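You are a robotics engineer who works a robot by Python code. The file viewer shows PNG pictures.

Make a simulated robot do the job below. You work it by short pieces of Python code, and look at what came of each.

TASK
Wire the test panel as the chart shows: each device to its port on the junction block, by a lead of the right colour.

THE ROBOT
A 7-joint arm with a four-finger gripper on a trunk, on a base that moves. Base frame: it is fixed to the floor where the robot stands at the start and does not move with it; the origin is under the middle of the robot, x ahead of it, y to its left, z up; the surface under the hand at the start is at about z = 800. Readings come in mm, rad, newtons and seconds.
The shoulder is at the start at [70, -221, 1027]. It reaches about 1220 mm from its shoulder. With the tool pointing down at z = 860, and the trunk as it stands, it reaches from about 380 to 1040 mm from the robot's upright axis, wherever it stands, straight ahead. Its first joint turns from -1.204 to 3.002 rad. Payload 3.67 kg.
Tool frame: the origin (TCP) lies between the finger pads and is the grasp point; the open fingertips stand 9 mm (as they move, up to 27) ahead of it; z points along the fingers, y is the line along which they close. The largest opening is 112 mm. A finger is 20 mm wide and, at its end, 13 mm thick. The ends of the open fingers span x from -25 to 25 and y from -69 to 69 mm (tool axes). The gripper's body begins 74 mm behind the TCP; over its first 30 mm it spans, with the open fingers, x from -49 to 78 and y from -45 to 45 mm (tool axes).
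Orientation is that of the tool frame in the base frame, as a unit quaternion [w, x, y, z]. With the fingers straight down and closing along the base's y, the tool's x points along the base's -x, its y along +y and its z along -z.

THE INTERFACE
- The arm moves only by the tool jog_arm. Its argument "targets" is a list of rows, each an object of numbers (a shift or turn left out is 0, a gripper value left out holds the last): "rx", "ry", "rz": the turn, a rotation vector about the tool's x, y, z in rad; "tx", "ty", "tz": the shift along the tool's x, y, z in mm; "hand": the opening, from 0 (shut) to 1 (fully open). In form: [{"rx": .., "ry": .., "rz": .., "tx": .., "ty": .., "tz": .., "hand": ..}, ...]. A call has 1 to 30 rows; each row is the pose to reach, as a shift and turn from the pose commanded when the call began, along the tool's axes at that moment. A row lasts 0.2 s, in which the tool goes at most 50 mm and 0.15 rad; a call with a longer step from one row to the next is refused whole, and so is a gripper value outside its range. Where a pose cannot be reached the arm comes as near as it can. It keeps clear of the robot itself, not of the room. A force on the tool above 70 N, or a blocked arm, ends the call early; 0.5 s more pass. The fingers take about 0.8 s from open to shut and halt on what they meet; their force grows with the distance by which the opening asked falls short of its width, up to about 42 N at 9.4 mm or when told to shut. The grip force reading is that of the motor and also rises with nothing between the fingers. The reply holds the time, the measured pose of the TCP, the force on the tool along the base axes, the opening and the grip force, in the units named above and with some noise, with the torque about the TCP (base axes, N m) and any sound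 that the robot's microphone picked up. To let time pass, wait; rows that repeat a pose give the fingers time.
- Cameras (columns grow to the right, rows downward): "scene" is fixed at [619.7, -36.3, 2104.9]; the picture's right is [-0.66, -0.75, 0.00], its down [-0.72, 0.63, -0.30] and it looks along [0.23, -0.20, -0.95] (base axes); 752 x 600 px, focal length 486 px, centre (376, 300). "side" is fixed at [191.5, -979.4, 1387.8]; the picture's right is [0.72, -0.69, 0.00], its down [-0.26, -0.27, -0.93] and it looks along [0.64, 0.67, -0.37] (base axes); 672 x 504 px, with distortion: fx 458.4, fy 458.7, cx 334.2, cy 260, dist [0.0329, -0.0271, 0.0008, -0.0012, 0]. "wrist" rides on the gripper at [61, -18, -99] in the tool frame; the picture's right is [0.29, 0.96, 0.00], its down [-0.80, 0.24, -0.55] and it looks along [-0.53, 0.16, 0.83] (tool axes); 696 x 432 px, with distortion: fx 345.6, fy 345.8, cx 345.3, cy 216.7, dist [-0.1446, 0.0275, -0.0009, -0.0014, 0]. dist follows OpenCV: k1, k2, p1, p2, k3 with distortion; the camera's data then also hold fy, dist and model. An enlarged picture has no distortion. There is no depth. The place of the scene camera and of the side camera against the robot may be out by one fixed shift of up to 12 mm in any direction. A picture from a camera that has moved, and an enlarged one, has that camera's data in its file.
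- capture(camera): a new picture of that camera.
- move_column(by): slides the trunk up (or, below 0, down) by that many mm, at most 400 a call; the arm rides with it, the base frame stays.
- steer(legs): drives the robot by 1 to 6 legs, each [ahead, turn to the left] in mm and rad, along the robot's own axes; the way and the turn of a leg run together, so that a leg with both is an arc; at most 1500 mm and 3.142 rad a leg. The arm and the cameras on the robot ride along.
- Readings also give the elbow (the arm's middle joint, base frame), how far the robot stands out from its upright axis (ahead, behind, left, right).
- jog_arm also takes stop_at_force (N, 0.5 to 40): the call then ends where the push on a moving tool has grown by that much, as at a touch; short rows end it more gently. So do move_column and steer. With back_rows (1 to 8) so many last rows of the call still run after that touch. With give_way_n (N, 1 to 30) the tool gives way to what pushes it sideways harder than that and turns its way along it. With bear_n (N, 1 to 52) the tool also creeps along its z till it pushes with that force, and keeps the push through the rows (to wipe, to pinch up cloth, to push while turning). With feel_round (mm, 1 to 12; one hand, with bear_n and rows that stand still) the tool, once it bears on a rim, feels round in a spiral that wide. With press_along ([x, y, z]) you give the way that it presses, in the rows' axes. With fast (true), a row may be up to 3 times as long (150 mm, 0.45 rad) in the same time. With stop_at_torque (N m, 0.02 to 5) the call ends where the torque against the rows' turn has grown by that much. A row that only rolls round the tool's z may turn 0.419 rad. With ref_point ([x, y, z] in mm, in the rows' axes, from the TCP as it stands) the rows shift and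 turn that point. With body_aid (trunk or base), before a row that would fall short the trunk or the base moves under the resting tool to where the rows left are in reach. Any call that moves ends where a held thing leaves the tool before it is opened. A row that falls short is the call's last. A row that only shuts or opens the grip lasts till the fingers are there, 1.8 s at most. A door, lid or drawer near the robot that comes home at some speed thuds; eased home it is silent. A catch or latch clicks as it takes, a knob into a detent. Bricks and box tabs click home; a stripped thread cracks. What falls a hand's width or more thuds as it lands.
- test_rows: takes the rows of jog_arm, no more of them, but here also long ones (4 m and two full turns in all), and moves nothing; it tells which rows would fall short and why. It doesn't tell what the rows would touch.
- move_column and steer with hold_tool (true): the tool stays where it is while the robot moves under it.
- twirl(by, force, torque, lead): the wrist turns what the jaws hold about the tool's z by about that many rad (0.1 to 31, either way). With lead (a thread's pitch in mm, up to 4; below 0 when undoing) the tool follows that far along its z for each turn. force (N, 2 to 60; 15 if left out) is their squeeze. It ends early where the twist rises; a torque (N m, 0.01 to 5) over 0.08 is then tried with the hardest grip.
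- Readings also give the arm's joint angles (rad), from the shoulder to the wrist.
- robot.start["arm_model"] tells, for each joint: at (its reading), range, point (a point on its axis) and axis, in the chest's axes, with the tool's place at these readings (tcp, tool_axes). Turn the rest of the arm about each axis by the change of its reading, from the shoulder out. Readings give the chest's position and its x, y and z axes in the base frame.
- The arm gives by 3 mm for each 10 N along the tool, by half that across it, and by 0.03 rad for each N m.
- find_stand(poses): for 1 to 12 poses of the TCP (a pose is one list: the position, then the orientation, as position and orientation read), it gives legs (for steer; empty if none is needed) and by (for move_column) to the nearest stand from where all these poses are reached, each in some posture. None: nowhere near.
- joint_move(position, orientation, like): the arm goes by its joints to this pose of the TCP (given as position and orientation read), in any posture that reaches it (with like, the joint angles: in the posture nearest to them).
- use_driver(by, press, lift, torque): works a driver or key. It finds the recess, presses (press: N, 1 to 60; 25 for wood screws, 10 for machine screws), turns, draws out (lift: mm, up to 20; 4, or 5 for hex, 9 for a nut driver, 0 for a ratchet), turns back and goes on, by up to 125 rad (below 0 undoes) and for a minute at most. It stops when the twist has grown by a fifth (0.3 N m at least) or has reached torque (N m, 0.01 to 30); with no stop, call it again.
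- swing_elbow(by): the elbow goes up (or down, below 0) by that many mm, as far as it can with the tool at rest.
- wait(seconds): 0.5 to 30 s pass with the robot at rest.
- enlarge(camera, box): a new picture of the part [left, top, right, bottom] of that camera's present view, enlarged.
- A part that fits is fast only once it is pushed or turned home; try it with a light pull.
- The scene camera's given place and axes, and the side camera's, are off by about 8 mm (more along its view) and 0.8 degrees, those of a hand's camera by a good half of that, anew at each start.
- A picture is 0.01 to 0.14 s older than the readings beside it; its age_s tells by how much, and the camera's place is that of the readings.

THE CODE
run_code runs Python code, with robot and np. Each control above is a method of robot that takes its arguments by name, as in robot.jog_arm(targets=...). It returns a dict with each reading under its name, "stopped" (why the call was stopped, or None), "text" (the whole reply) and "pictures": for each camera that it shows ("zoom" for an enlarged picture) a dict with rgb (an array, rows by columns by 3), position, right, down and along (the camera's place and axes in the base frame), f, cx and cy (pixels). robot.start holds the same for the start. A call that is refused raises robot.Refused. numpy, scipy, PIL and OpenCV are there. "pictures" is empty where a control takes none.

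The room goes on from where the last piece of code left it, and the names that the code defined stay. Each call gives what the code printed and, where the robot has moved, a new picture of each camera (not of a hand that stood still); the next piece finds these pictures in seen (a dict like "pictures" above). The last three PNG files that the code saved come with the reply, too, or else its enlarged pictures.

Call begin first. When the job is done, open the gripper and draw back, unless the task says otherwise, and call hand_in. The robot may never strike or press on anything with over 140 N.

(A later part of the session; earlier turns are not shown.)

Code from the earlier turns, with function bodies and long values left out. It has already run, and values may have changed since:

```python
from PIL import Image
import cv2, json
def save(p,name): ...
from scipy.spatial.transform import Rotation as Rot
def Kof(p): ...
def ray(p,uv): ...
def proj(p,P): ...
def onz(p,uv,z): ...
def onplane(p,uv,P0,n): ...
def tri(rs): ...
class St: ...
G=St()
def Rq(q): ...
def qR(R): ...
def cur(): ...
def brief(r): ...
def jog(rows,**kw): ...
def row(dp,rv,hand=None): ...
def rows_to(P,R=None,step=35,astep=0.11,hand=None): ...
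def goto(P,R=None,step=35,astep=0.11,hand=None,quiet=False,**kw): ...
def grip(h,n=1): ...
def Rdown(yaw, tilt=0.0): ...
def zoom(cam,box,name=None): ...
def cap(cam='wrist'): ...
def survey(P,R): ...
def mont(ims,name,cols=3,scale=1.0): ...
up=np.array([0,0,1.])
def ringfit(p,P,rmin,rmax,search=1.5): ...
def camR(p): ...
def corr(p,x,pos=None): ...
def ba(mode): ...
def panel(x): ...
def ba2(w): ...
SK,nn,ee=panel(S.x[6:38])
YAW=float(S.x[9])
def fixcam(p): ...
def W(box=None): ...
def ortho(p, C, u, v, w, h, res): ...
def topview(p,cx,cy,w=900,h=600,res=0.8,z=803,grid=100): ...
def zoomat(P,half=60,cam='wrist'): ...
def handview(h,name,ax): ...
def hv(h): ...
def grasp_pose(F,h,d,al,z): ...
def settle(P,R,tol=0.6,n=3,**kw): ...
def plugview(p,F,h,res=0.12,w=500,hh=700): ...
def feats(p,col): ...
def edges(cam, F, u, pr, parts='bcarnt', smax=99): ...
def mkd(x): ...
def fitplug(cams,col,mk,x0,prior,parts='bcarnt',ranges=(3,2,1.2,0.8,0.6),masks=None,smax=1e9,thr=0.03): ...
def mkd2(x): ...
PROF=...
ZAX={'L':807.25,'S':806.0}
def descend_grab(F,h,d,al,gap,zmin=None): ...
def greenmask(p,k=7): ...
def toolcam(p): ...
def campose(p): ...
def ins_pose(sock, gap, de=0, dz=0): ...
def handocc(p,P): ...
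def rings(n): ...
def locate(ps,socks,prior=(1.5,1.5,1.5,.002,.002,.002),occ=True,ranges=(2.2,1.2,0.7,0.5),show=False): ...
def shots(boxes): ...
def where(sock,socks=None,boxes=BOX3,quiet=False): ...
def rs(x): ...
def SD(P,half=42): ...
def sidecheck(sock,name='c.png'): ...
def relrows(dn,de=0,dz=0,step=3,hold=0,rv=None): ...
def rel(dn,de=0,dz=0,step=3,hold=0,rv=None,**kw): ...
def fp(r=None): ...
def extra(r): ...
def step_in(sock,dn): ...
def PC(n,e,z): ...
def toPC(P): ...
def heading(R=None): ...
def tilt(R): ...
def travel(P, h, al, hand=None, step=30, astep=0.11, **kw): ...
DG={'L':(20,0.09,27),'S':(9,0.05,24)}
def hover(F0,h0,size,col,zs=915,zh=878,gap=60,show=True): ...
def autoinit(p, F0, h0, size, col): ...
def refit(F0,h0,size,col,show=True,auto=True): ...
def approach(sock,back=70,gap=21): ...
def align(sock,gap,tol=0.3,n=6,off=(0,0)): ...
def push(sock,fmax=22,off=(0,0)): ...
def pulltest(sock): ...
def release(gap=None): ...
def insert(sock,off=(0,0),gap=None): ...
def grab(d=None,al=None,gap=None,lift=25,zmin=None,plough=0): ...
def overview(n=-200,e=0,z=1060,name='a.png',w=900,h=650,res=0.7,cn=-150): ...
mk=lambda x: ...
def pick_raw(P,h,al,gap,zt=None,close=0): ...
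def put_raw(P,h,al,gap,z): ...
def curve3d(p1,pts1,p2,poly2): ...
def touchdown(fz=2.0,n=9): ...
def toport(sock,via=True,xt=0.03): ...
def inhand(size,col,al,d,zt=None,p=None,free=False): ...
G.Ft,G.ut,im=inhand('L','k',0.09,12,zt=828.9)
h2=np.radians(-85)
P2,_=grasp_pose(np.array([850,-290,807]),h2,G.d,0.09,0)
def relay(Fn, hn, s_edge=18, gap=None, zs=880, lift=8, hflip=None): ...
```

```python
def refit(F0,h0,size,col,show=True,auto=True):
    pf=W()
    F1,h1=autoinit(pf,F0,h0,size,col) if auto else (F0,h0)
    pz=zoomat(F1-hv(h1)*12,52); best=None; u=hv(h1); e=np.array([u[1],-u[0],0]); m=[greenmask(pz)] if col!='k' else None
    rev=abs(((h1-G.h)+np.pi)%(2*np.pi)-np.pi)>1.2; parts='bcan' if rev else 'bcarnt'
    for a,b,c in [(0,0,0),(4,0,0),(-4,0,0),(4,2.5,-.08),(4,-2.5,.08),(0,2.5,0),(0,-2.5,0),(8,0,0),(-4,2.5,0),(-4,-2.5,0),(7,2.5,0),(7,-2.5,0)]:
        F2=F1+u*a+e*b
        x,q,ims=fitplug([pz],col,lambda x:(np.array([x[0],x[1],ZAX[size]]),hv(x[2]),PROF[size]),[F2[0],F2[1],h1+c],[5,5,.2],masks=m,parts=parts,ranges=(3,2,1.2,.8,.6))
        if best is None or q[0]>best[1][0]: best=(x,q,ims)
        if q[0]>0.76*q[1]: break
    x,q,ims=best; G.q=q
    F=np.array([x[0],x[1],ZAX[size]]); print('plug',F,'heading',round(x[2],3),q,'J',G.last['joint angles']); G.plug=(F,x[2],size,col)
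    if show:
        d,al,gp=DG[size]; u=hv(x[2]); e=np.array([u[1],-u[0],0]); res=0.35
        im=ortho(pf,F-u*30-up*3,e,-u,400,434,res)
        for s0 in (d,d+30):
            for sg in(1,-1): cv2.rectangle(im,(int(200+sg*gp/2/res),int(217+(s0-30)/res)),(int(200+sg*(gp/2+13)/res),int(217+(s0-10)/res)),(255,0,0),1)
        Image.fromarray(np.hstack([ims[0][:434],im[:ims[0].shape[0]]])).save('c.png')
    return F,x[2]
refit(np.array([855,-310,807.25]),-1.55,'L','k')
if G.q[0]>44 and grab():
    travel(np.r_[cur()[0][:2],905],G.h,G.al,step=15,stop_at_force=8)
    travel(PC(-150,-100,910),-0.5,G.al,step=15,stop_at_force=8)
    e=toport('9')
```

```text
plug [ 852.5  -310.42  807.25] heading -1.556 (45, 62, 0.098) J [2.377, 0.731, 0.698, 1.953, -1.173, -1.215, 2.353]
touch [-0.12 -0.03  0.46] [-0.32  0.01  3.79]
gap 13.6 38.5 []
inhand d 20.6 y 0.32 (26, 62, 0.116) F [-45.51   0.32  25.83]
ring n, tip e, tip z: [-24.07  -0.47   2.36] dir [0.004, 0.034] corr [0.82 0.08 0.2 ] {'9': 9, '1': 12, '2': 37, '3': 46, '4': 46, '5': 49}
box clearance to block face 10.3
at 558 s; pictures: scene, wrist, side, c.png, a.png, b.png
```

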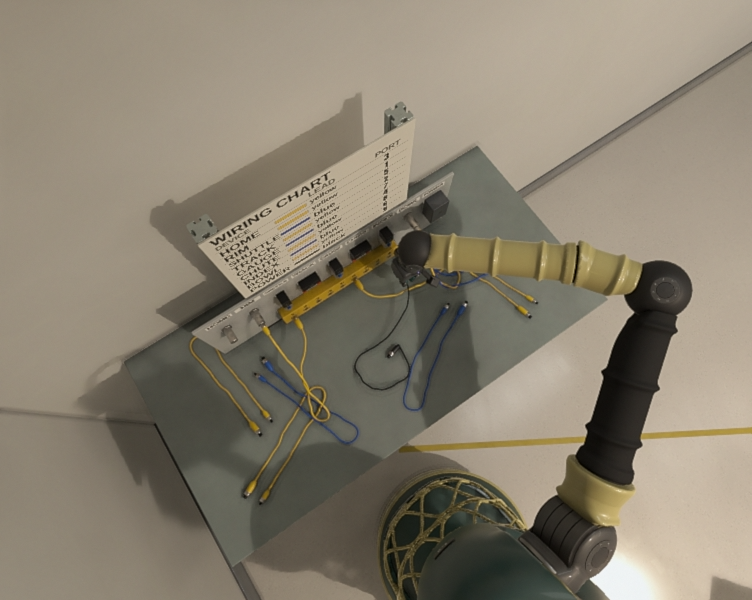

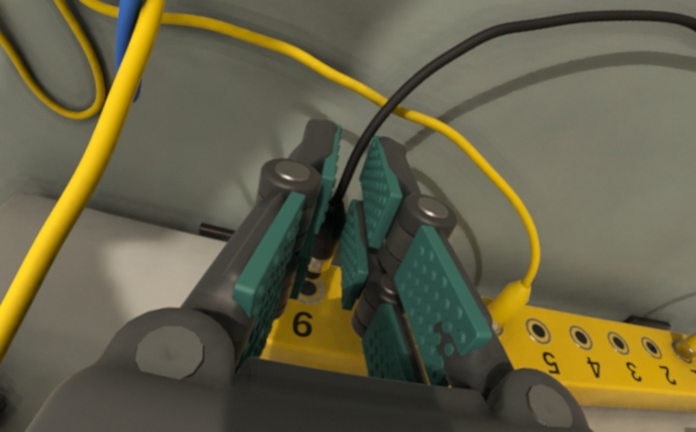

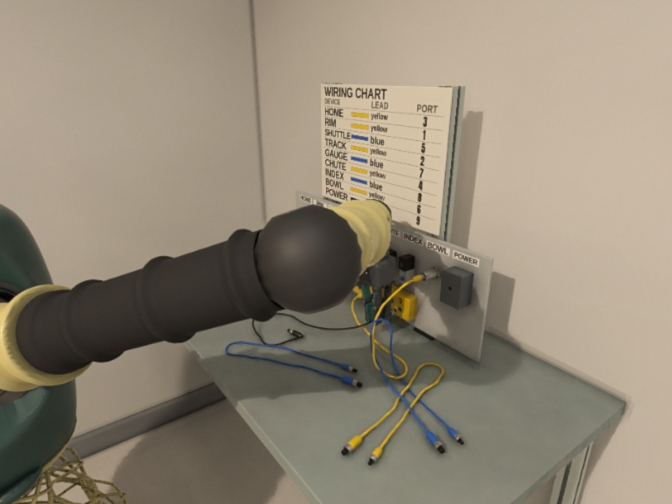

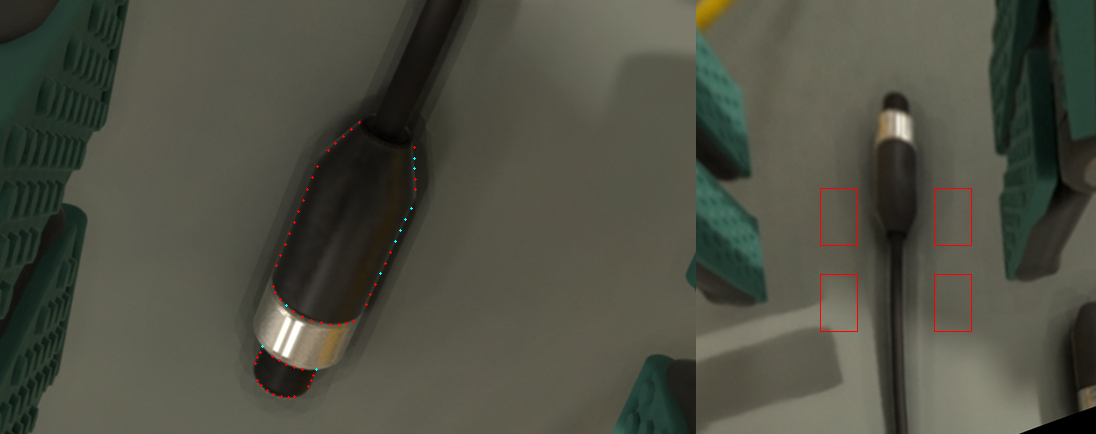

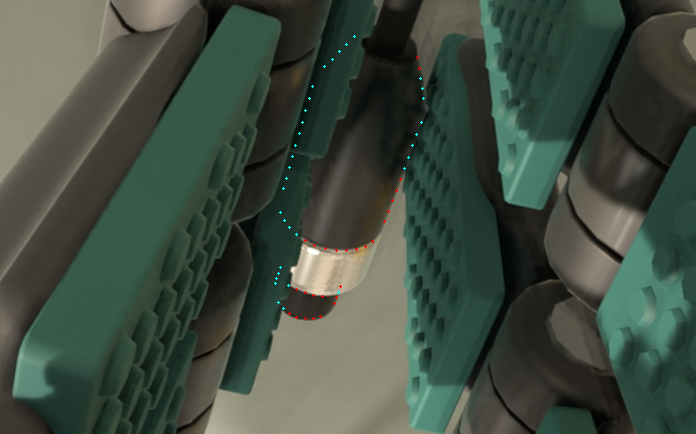

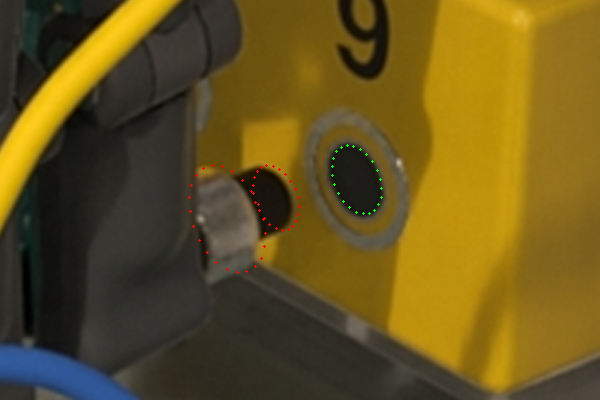

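```python
rel(0,0,0,rv=ee*0.02,hold=1)
if insert('9'):
    travel(PC(-130,-120,1040),YAW,0.05,step=15,stop_at_force=8)
    p=overview(-270,-170,1070,res=0.75,cn=-200)
```

```text
aligned [-10.68  -0.22   0.28]
F [-1.5  1.6 -0.6] e [-7.2  1.  -1. ] 
F [-2.5  0.3 -1.4] e [-6.3  0.9 -0.8] 
F [-7. -0.  1.] e [-4.4  0.8 -0.9] 
F [-11.6   1.7  -1.1] e [-2.6  1.1 -1.2] 
F [-8.8  0.4  0.3] e [ 0.1  1.  -1. ] ['heard: snap']
pull [ 4.63 -0.7   0.17] moved -0.11 ring -0.04 []
at 585 s; pictures: scene, wrist, side, c.png, a.png
```

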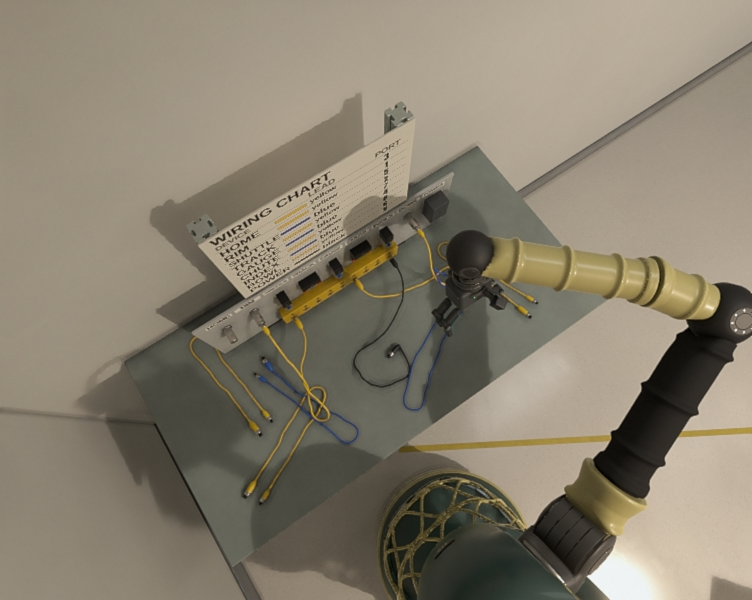

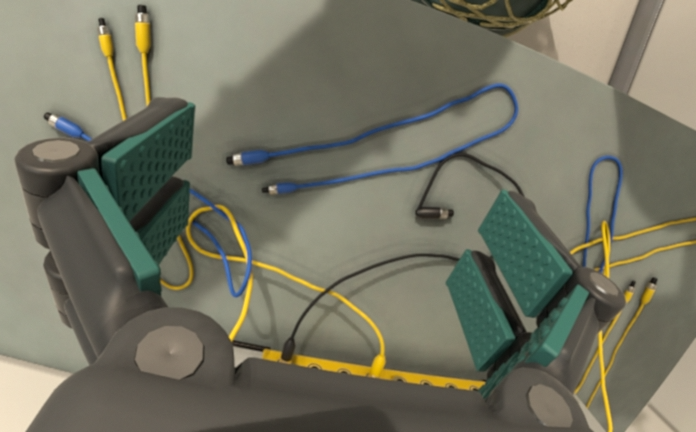

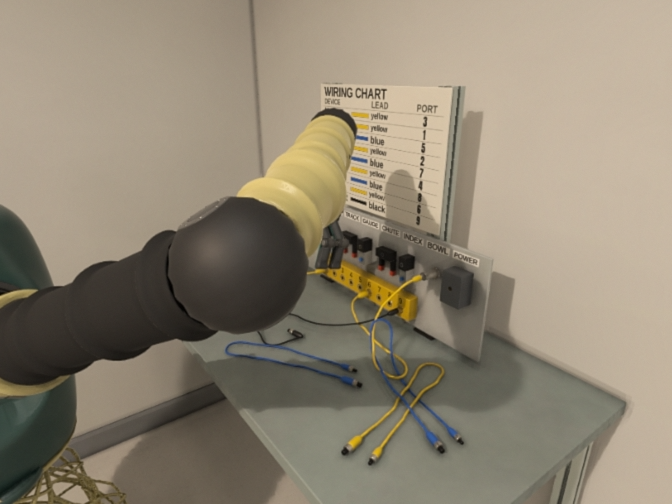

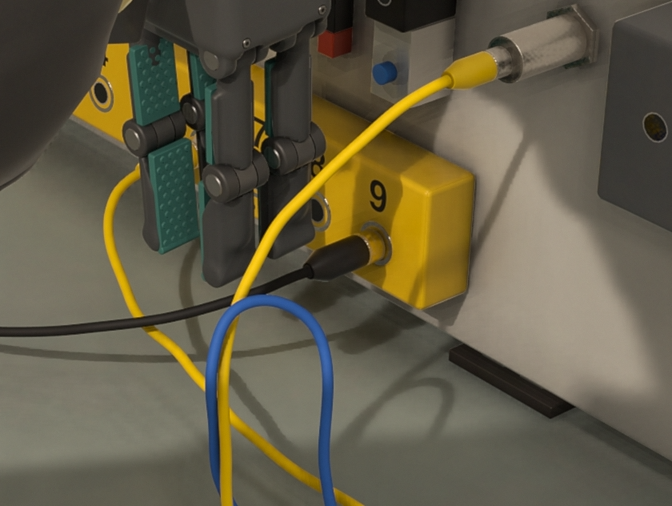

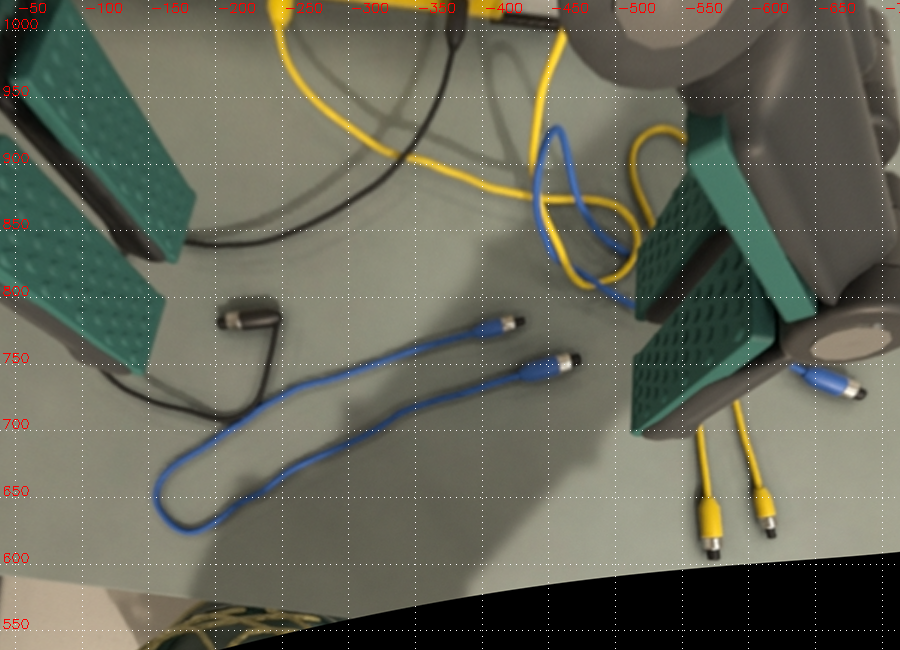

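```python
travel([740,-620,1000],-1.2,0.09,hand=60/112)
hover(np.array([731,-675]),np.radians(-111),'L','b'); print(G.last['elbow'])
```

```text
plug [ 728.11 -674.37  807.25] heading -1.95 (61, 62, 0.126) J [2.642, 1.471, 0.616, 1.855, -1.522, -1.712, 2.267]
[290.7, -737.9, 1053.1]
at 592 s; pictures: scene, wrist, side, c.png
```

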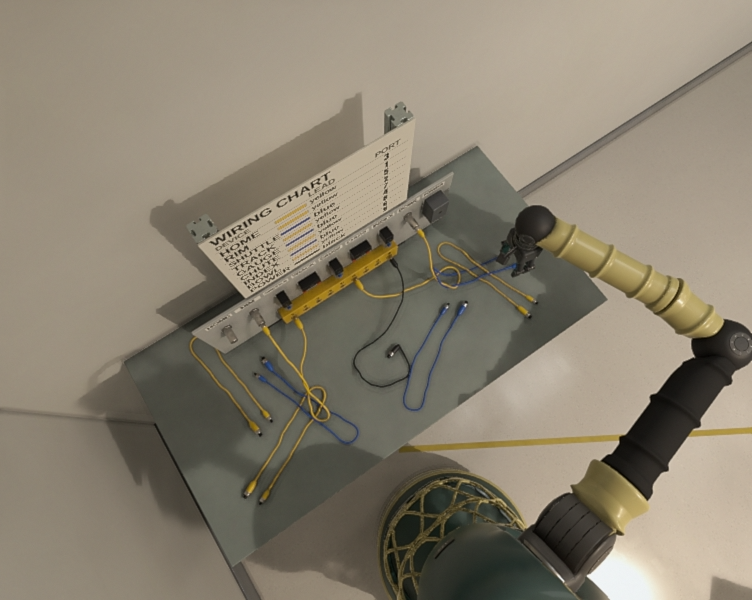

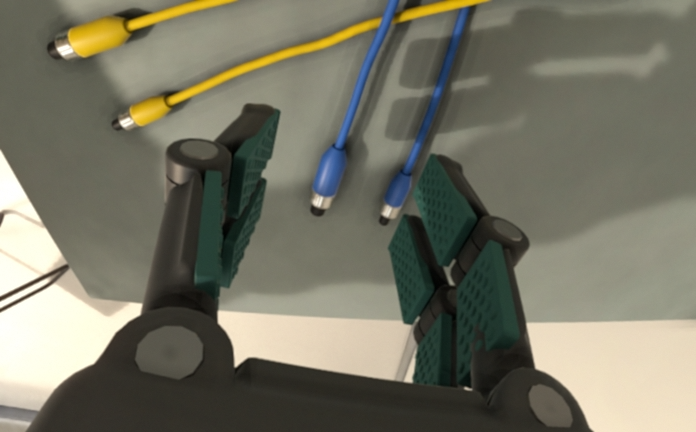

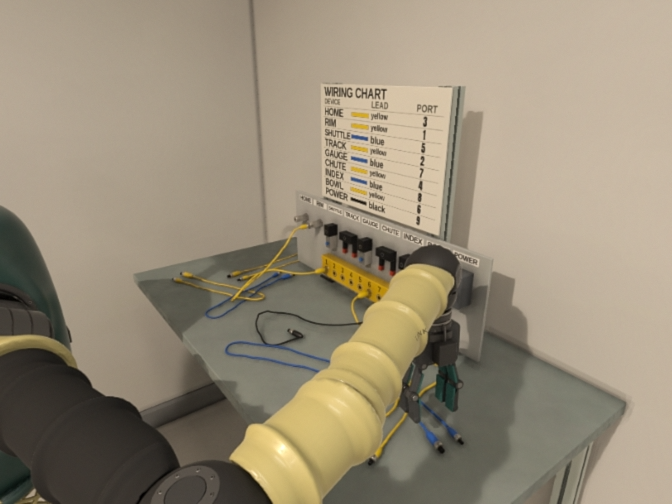

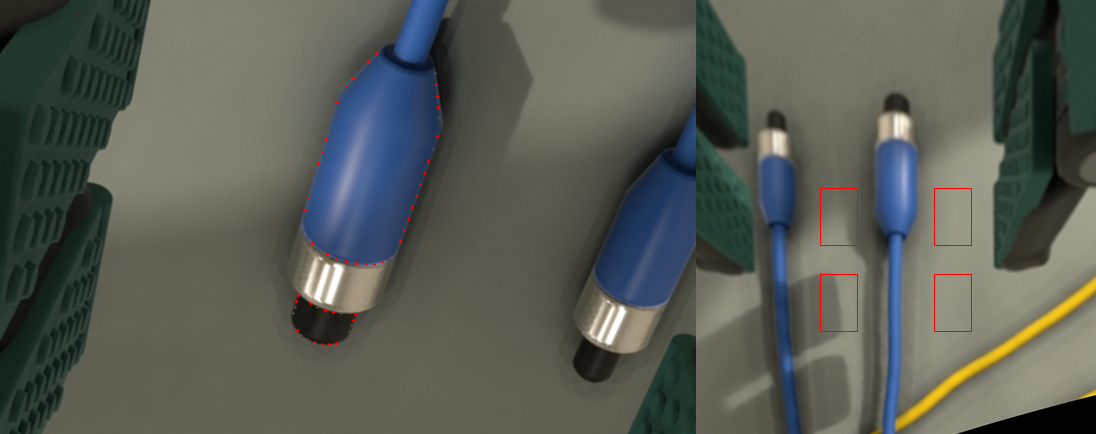

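```python
def elbow_up(by):
    r=robot.swing_elbow(by=by); G.last=r; print('elbow',r['elbow'],r['joint angles'],extra(r))
elbow_up(170)
if grab():
    travel([760,-620,940],-1.5,G.al,step=15,stop_at_force=6)
    travel([790,-520,1070],-0.6,G.al,step=15,stop_at_force=6)
    travel([815,-350,1050],YAW,G.al,step=15,stop_at_force=6)
    travel(PC(-150,-105,940),YAW,G.al,step=15,stop_at_force=6)
    e=toport('8',xt=0.01)
```

```text
elbow [286.4, -729.7, 1115.2] [2.948, 1.36, 0.204, 1.855, -1.438, -1.578, 2.255] ['out of reach, approached as far as the arm can: row 1']
touch [ 0.68  0.05 -0.04] [ 0.69 -0.03  3.45]
gap 13.6 41.9 []
inhand d 19.9 y 0.27 (27, 62, 0.103) F [-44.82   0.27  25.77]
ring n, tip e, tip z: [-22.69   0.3    0.82] dir [0.01, 0.008] corr [0.44 0.06 0.56] {'8': 10, '1': 17, '2': 47, '3': 50, '4': 53}
box clearance to block face 7.3
at 635 s; pictures: scene, wrist, side, a.png, b.png
```

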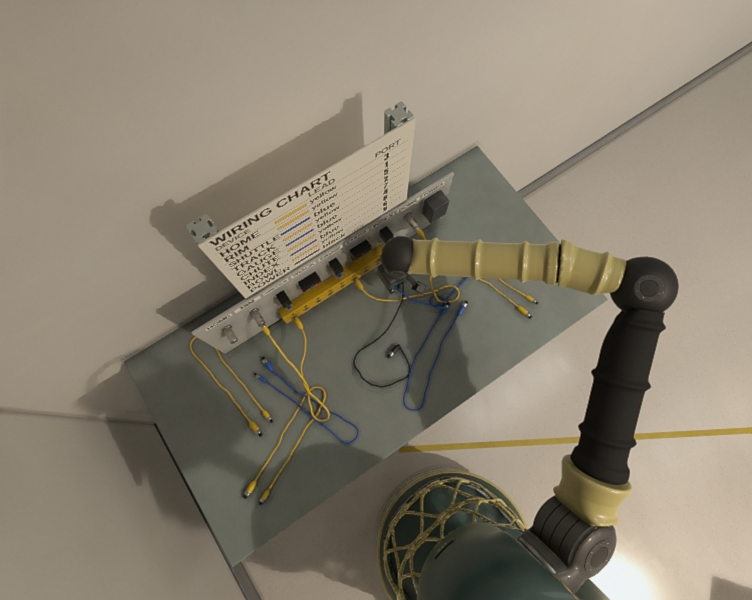

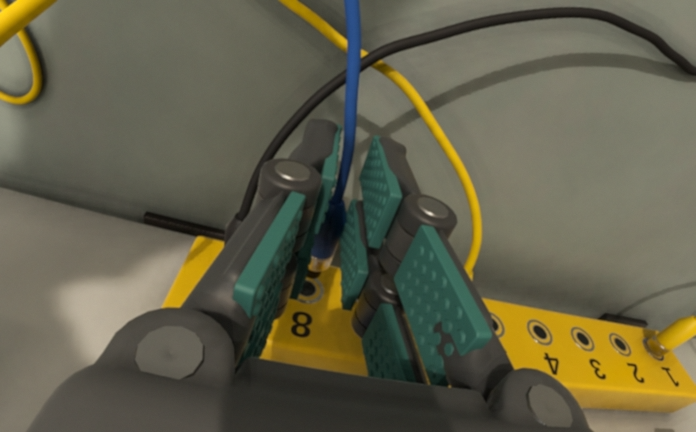

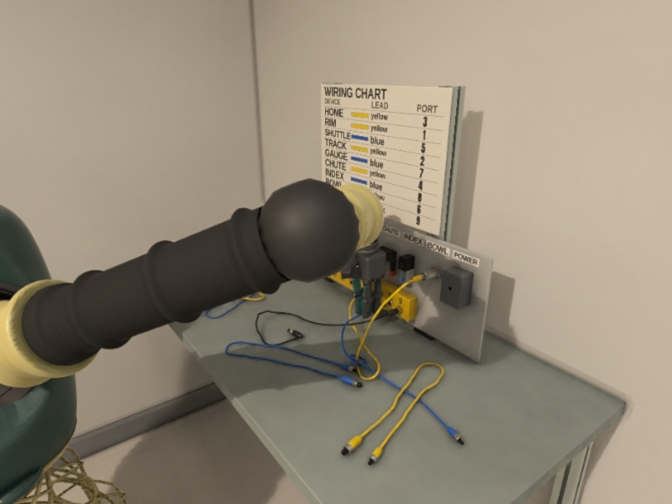

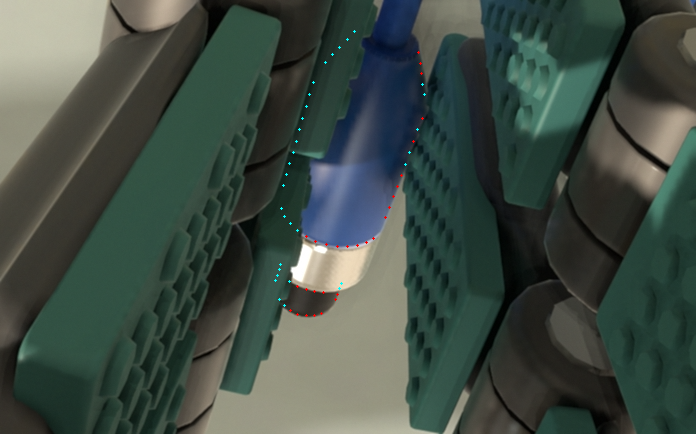

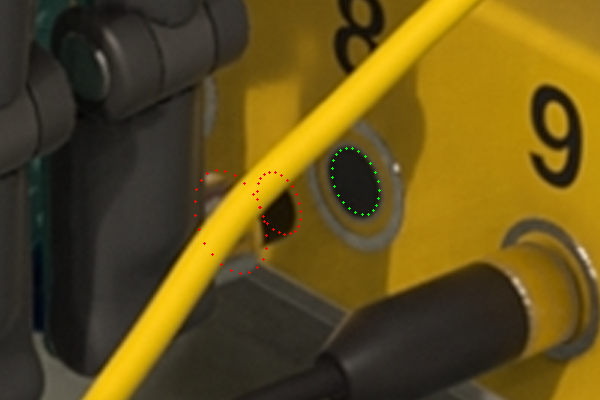

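```python
if insert('8'):
    travel(PC(-130,-100,1040),YAW,0.05,step=15,stop_at_force=8)
    p=overview(-260,-260,1070,res=0.6,cn=-200)
```

```text
aligned [-11.75  -0.2    0.65]
F [-0.5 -0.3  0.3] e [-9.1 -0.4 -0.3] 
F [-2.1  2.  -0.1] e [-6.7  0.7 -0.3] 
F [-4.8 -0.1  0.8] e [-5.7  0.5 -0.2] 
F [-9.8 -0.5  0.9] e [-3.3  1.  -0.9] 
F [-8.9  1.   0.5] e [-0.5  0.6 -0.4] 
F [-8.7  0.9 -0.7] e [ 0.7  0.6 -0.3] ['heard: snap']
pull [ 6.79 -0.49  0.21] moved -0.0 ring 0.68 []
at 665 s; pictures: scene, wrist, side, c.png, a.png
```

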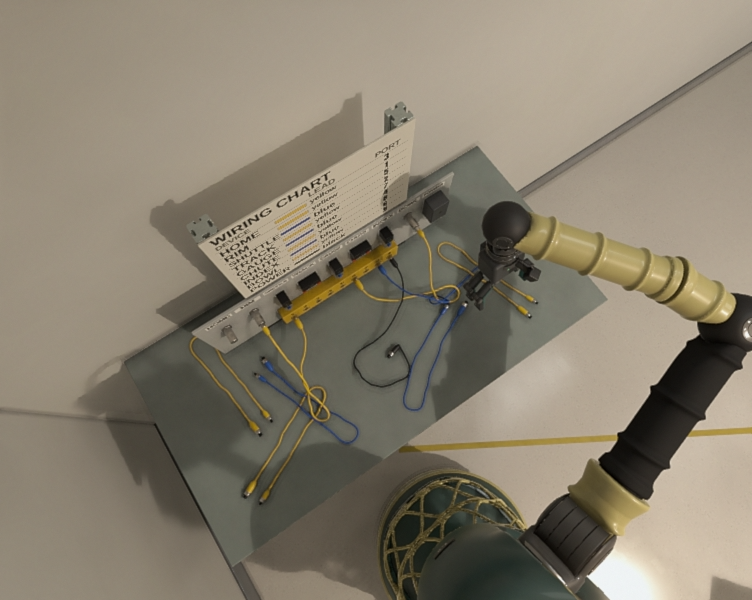

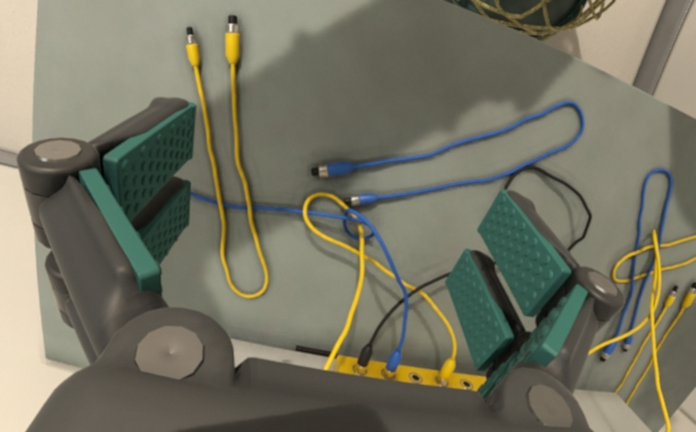

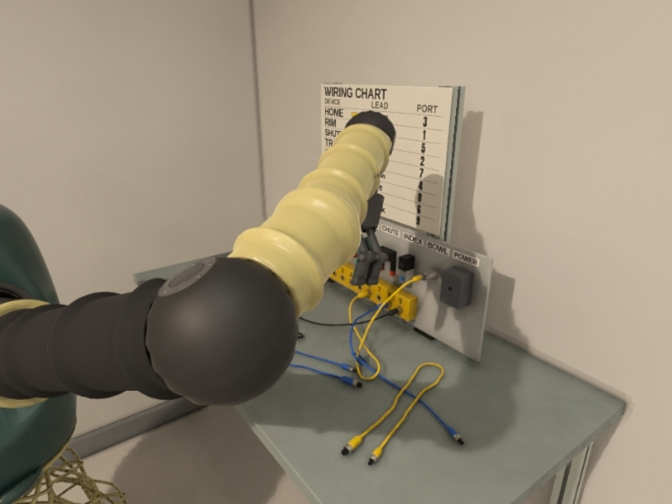

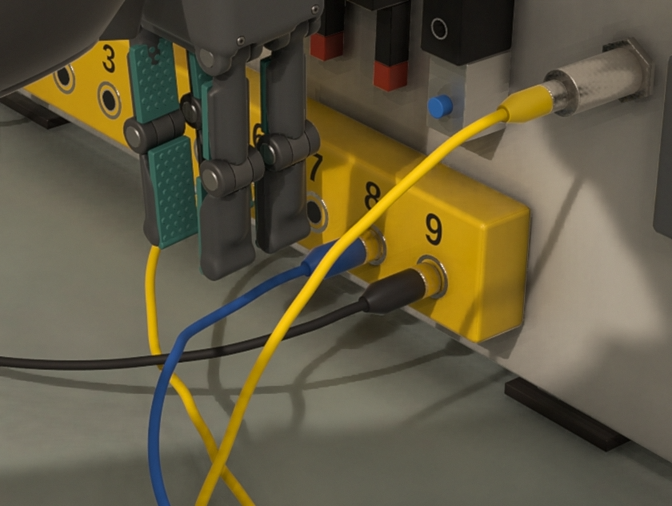

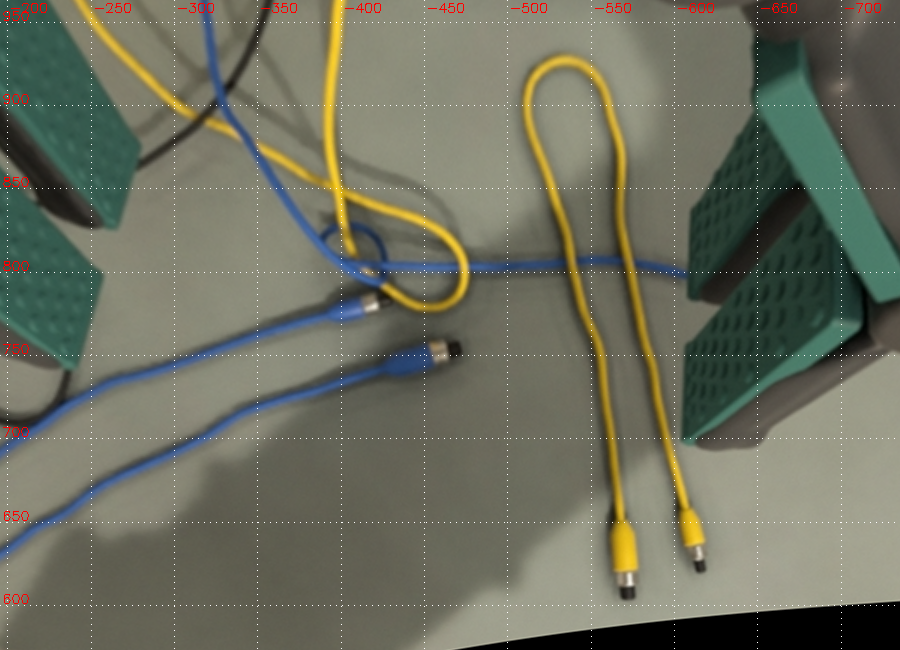

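```python
def hover_rev(F0,h0,size,col,hh,zs=930,zh=882):
    F0=np.r_[F0[:2],ZAX[size]]; P=F0-hv(hh)*5
    p=cur()[0]
    if p[2]<zs-3: goto(np.r_[p[:2],zs],None,quiet=True)
    travel(np.r_[P[:2],zs],hh,0,hand=55/112); travel(np.r_[P[:2],zh],hh,0,step=15,stop_at_force=8)
    G.last=robot.wait(seconds=0.5)
    return refit(F0,h0,size,col)
travel([780,-260,1040],-0.8,0,hand=55/112)
hover_rev(np.array([783,-210]),np.radians(92),'L','k',np.radians(-88))
```

```text
plug [ 780.58 -189.29  807.25] heading 1.687 (18, 50, 0.119) J [2.503, 0.677, 0.609, 2.107, -1.045, -1.052, 2.47]
at 672 s; pictures: scene, wrist, side, c.png
```

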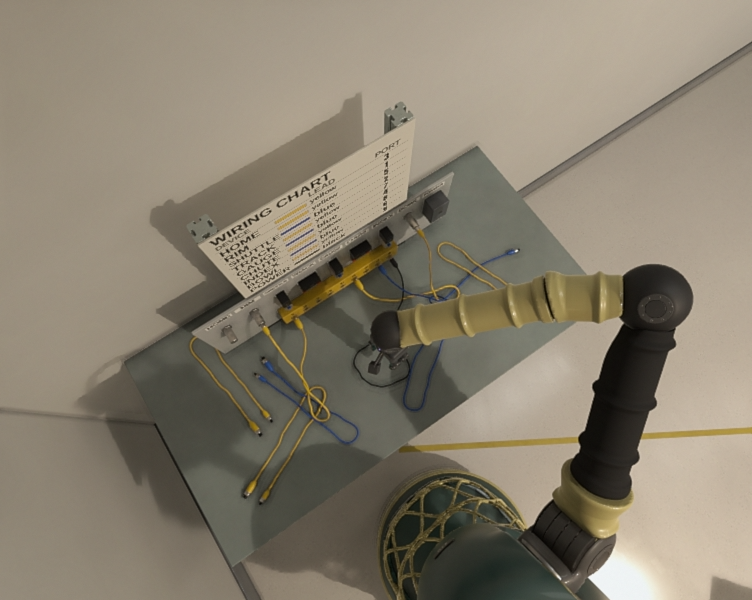

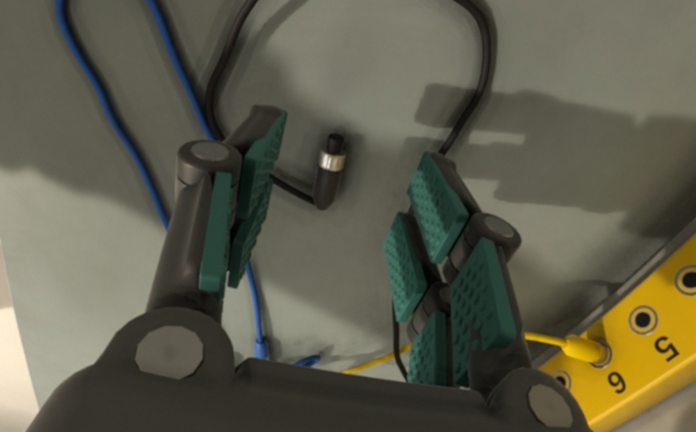

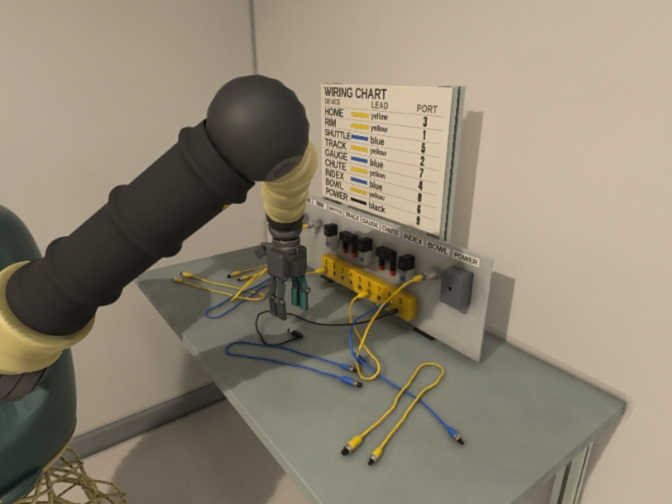

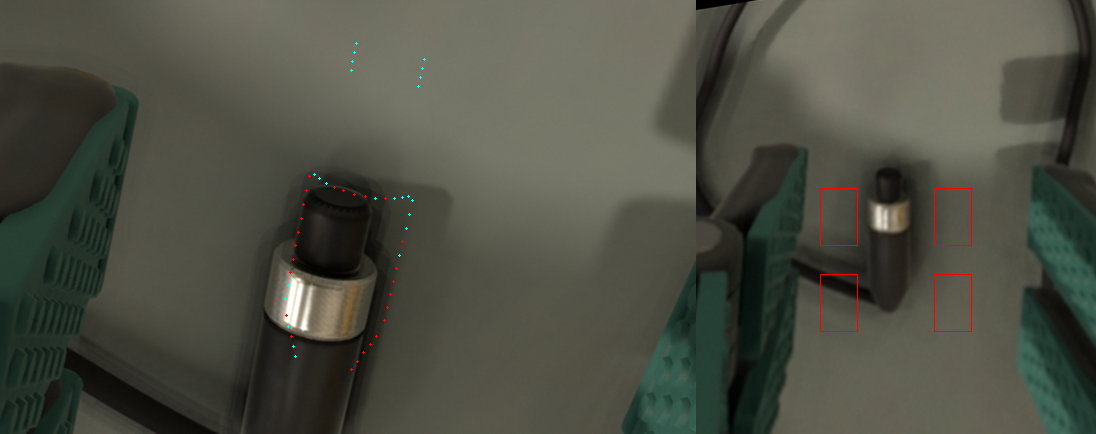

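```python
refit(np.array([781,-212,807.25]),1.68,'L','k',auto=False)
if G.q[0]>32:
    F,h,size,col=G.plug; hh=h-np.pi; P,_=grasp_pose(F,hh,-15,0,0)
    pick_raw(P,hh,0,23); travel(cur()[0]+[0,0,8],hh,0,step=6)
    # turn clockwise so that the cable comes in line; J7 allows this only if the hand stays above -2.2
    print(G.last['joint angles'],[l for l in G.last['text'].split('\n') if 'allow' in l])
```

```text
plug [ 780.48 -210.67  807.25] heading 1.696 (35, 50, 0.084) J [2.503, 0.677, 0.609, 2.107, -1.045, -1.052, 2.47]
pick [-2.14  1.25 -0.4 ] [ 0.36 -0.1   0.22] gap 14.3 41.8
[2.442, 0.66, 0.59, 2.131, -1.122, -0.979, 2.445] ["joints allow a turn about the tool's z of: [1.92, -5.585]"]
at 679 s; pictures: scene, wrist, side, c.png
```

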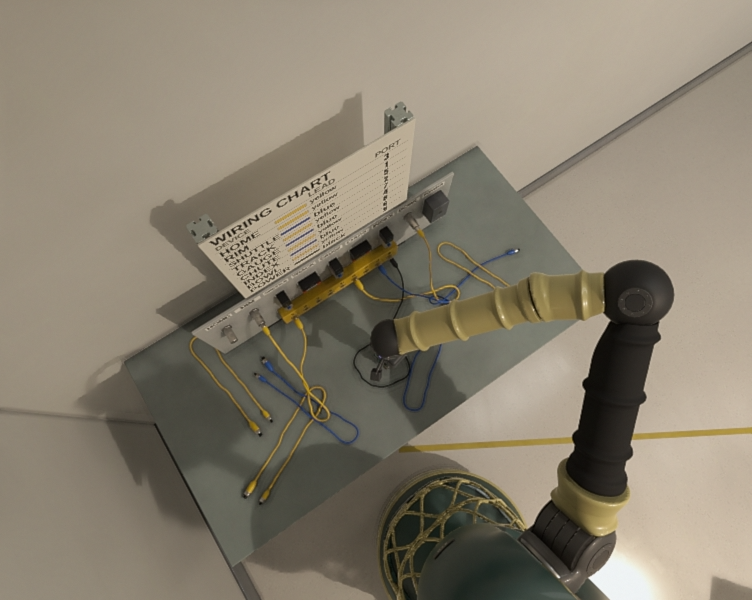

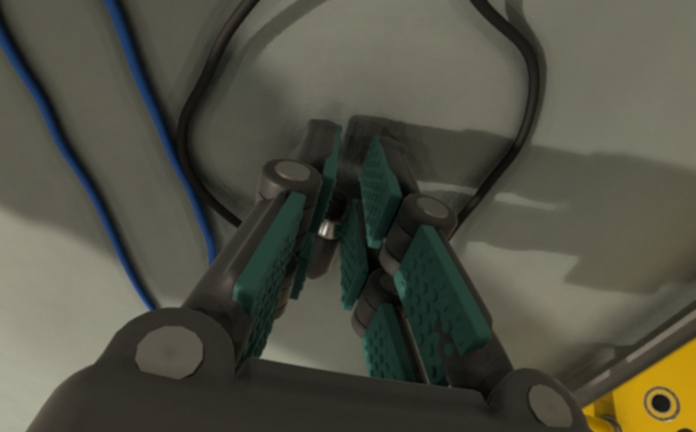

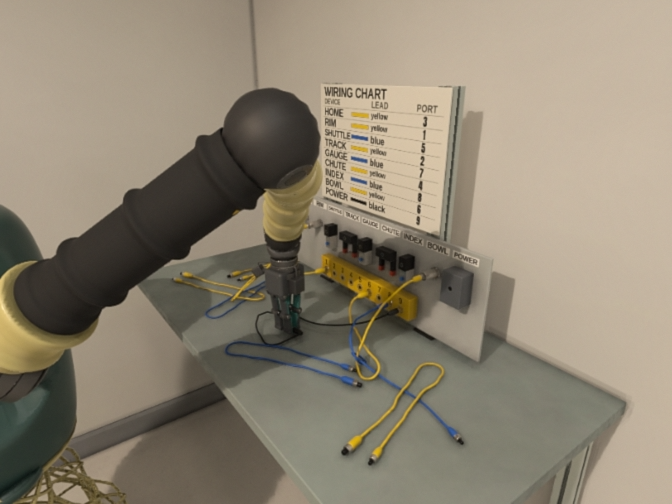

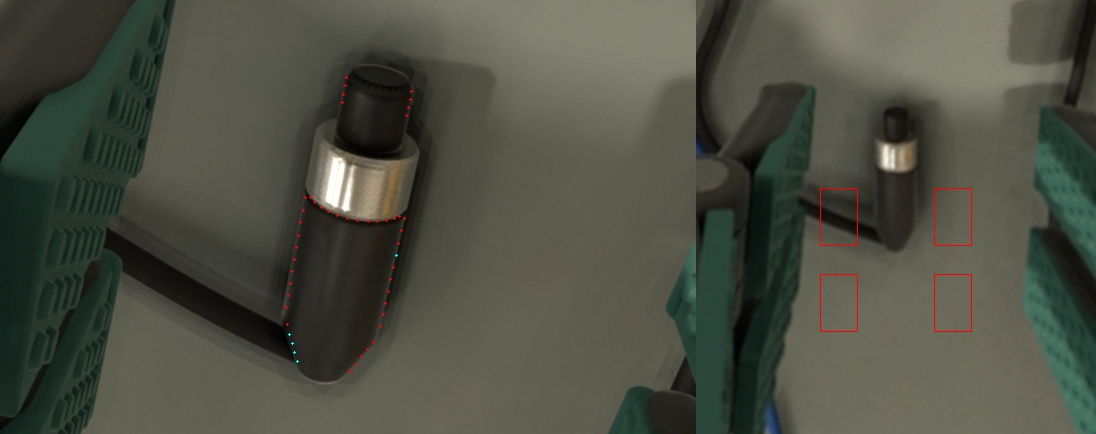

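```python
put_raw(P,hh,0,26,828.8)
travel(np.r_[P[:2],900],hh+np.pi,0)
pick_raw(P,hh+np.pi,0,25); travel(cur()[0]+[0,0,10],hh+np.pi,0,step=6)
def place_nose(Fn,hn,s_edge,hand_h,gap=26):
    P2=np.r_[Fn[:2],0]+hv(hn)*(25-s_edge); put_raw(P2,hand_h,0,gap,828.8)
travel([800,-262,842],0.0,0,step=8,astep=0.09,stop_at_force=8)
place_nose(np.array([797,-305]),np.radians(-60),15,np.radians(-60))
P,R=grasp_pose(np.array([797,-305,807]),np.radians(-60),16,0.06,878); travel(P,np.radians(-60),0.06,hand=60/112); G.last=robot.wait(seconds=0.7)
refit(np.array([797,-305,807.25]),np.radians(-60),'L','k',auto=False)
```

```text
[-0.11 -0.1   0.11]
pick [-0.74  0.25  0.6 ] [-0.42 -0.2   0.11] gap 14.1 41.6
[0.04 0.35 0.24]
plug [ 796.12 -304.65  807.25] heading -0.87 (56, 62, 0.145) J [2.429, 0.887, 0.719, 2.136, -1.246, -1.237, 2.019]
at 709 s; pictures: scene, wrist, side, c.png
```

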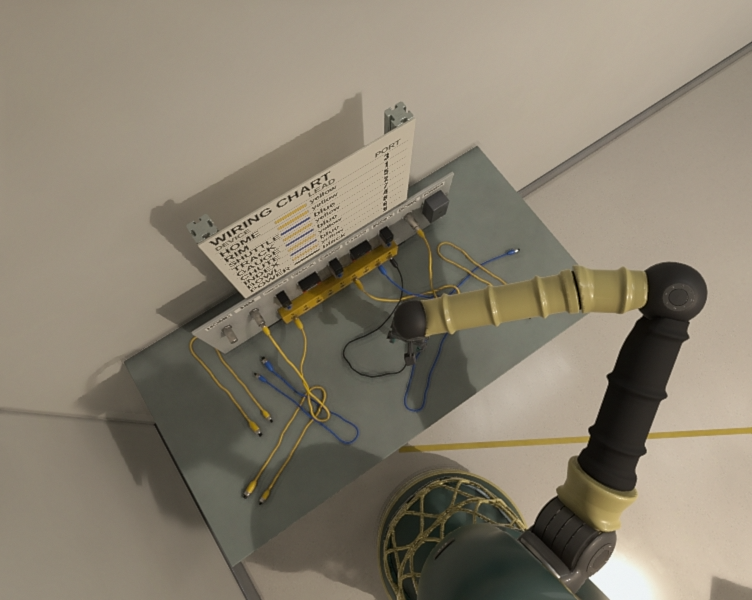

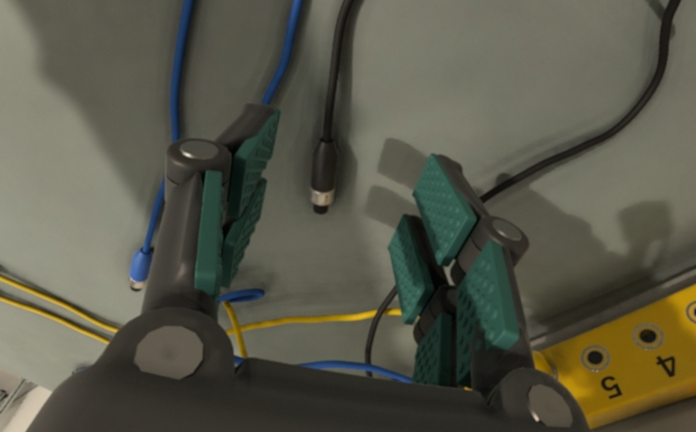

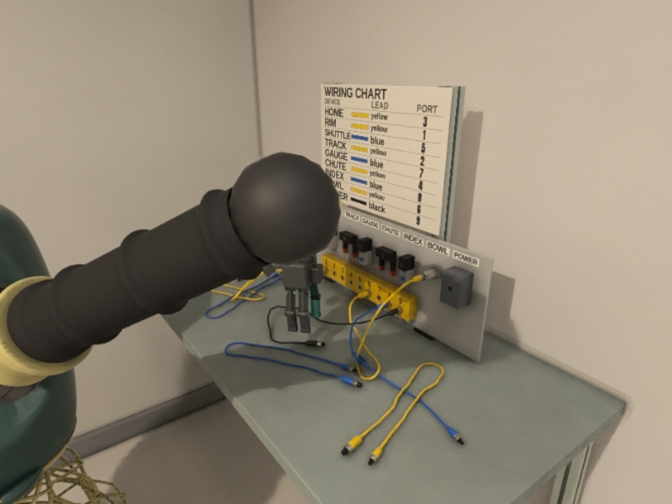

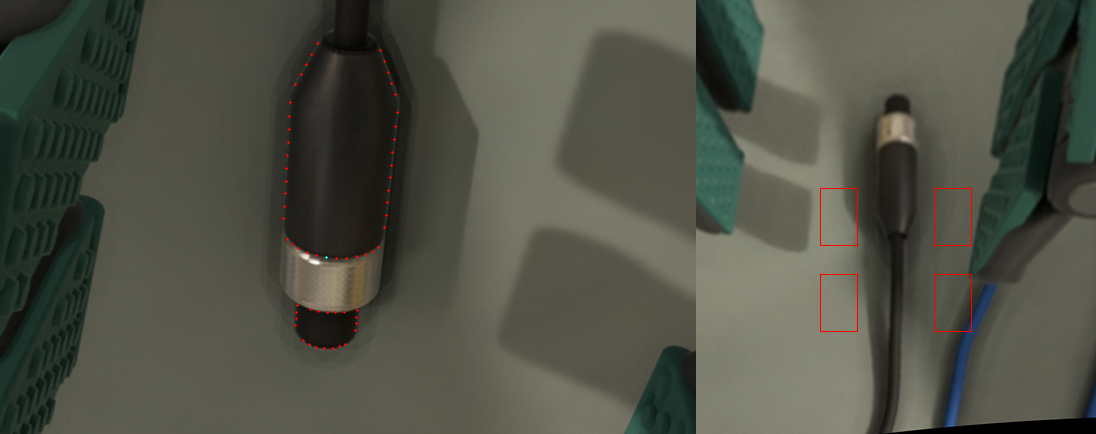

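```python
if grab(d=13,al=0.05,gap=23):
    travel(PC(-210,-110,930),-0.8,G.al,step=15,stop_at_force=6)
    travel(PC(-200,-220,1030),-0.6,G.al,step=15,stop_at_force=6)
    travel(PC(-170,-310,1020),YAW,G.al,step=15,stop_at_force=6)
    e=approach('POWER'); Image.fromarray(sidecheck('POWER',None)).save('b.png')
    if abs(e[1])<3 and abs(e[2])<3 and G.q[0]>=18: print(insert('POWER'))
```

```text
touch [-0.96  0.42 -0.52] [ 0.86 -0.33  1.8 ]
gap 14.6 41.5 []
inhand d 14.0 y 0.34 (29, 62, 0.125) F [-39.13   0.34  22.7 ]
ring n, tip e, tip z: [-20.66   0.74   0.25] dir [0.008, -0.004] corr [0.75 0.05 0.88] {'POWER': 7, '1': 5, '2': 27, '3': 35, '4': 35, '5': 43, 'GAUGE': 27, 'CHUTE': 41, 'INDEX': 56}
aligned [-10.75   0.15   0.46]
F [-0.4  0.7 -1.9] e [-7.7  0.4 -0.6] 
F [-3.8  1.   0.2] e [-5.6  0.4 -0.7] 
F [-6.6 -1.5 -0.8] e [-4.1  0.3 -0.6] 
F [-11.8   0.9   0.4] e [-2.9  0.1 -0.6] 
F [-9.1  0.1 -0. ] e [ 0.8  0.5 -0.8] ['heard: snap']
F [-9.1  0.1 -0. ] e [ 0.8  0.5 -0.8] ['heard: snap']
pull [ 6.72  0.87 -0.46] moved -0.19 ring 0.62 []
True
at 759 s; pictures: scene, wrist, side, a.png, b.png, c.png
```

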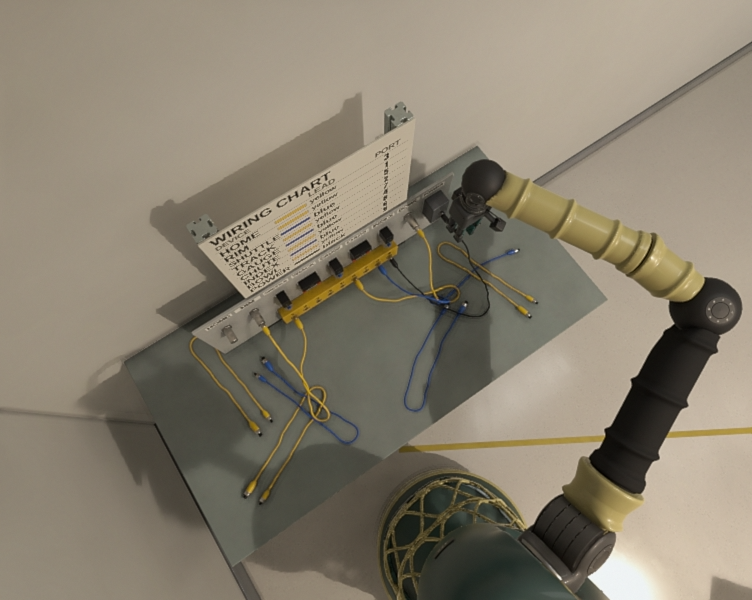

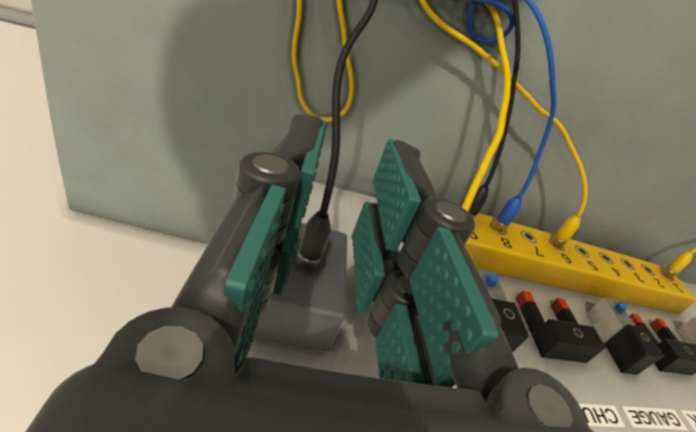

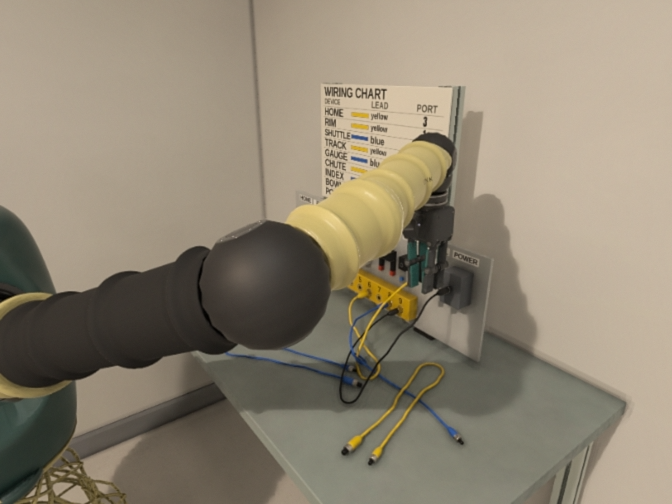

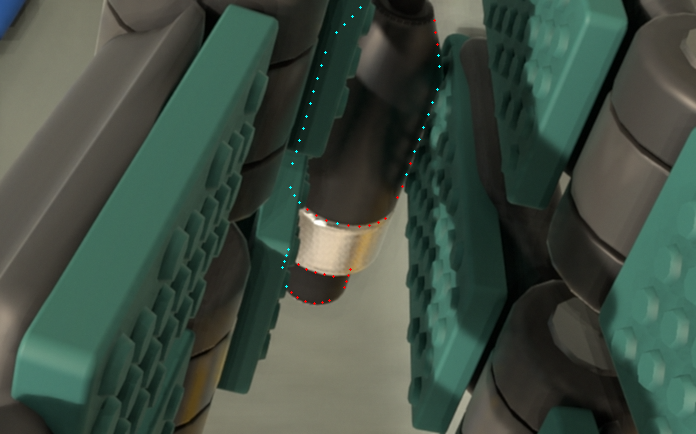

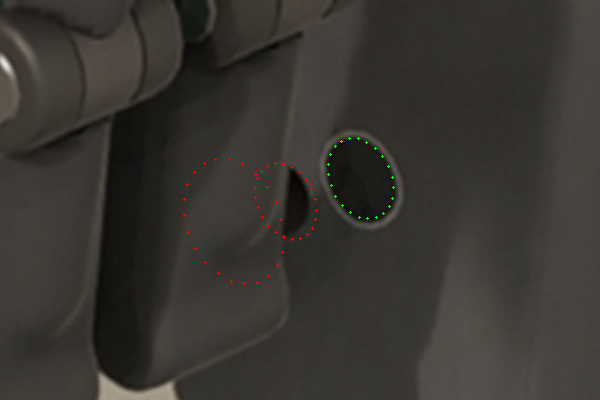

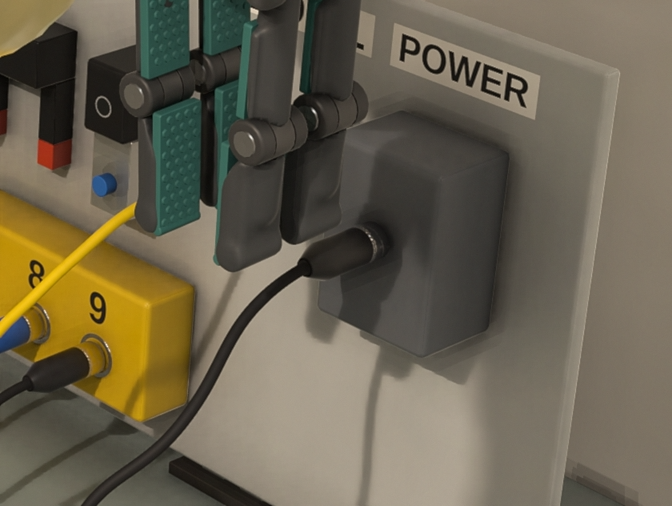

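```python
travel(PC(-170,-290,1060),YAW,0.05,step=15,stop_at_force=8)
p=overview(-310,-230,1030,res=0.5,cn=-230)
pz=zoomat([780,-440,820],80); save(pz,'b.png')
ps=SD(np.array([780,-450,830.]),55); save(ps,'c.png')
```

```text
at 765 s; pictures: scene, wrist, side, a.png, b.png, c.png
```

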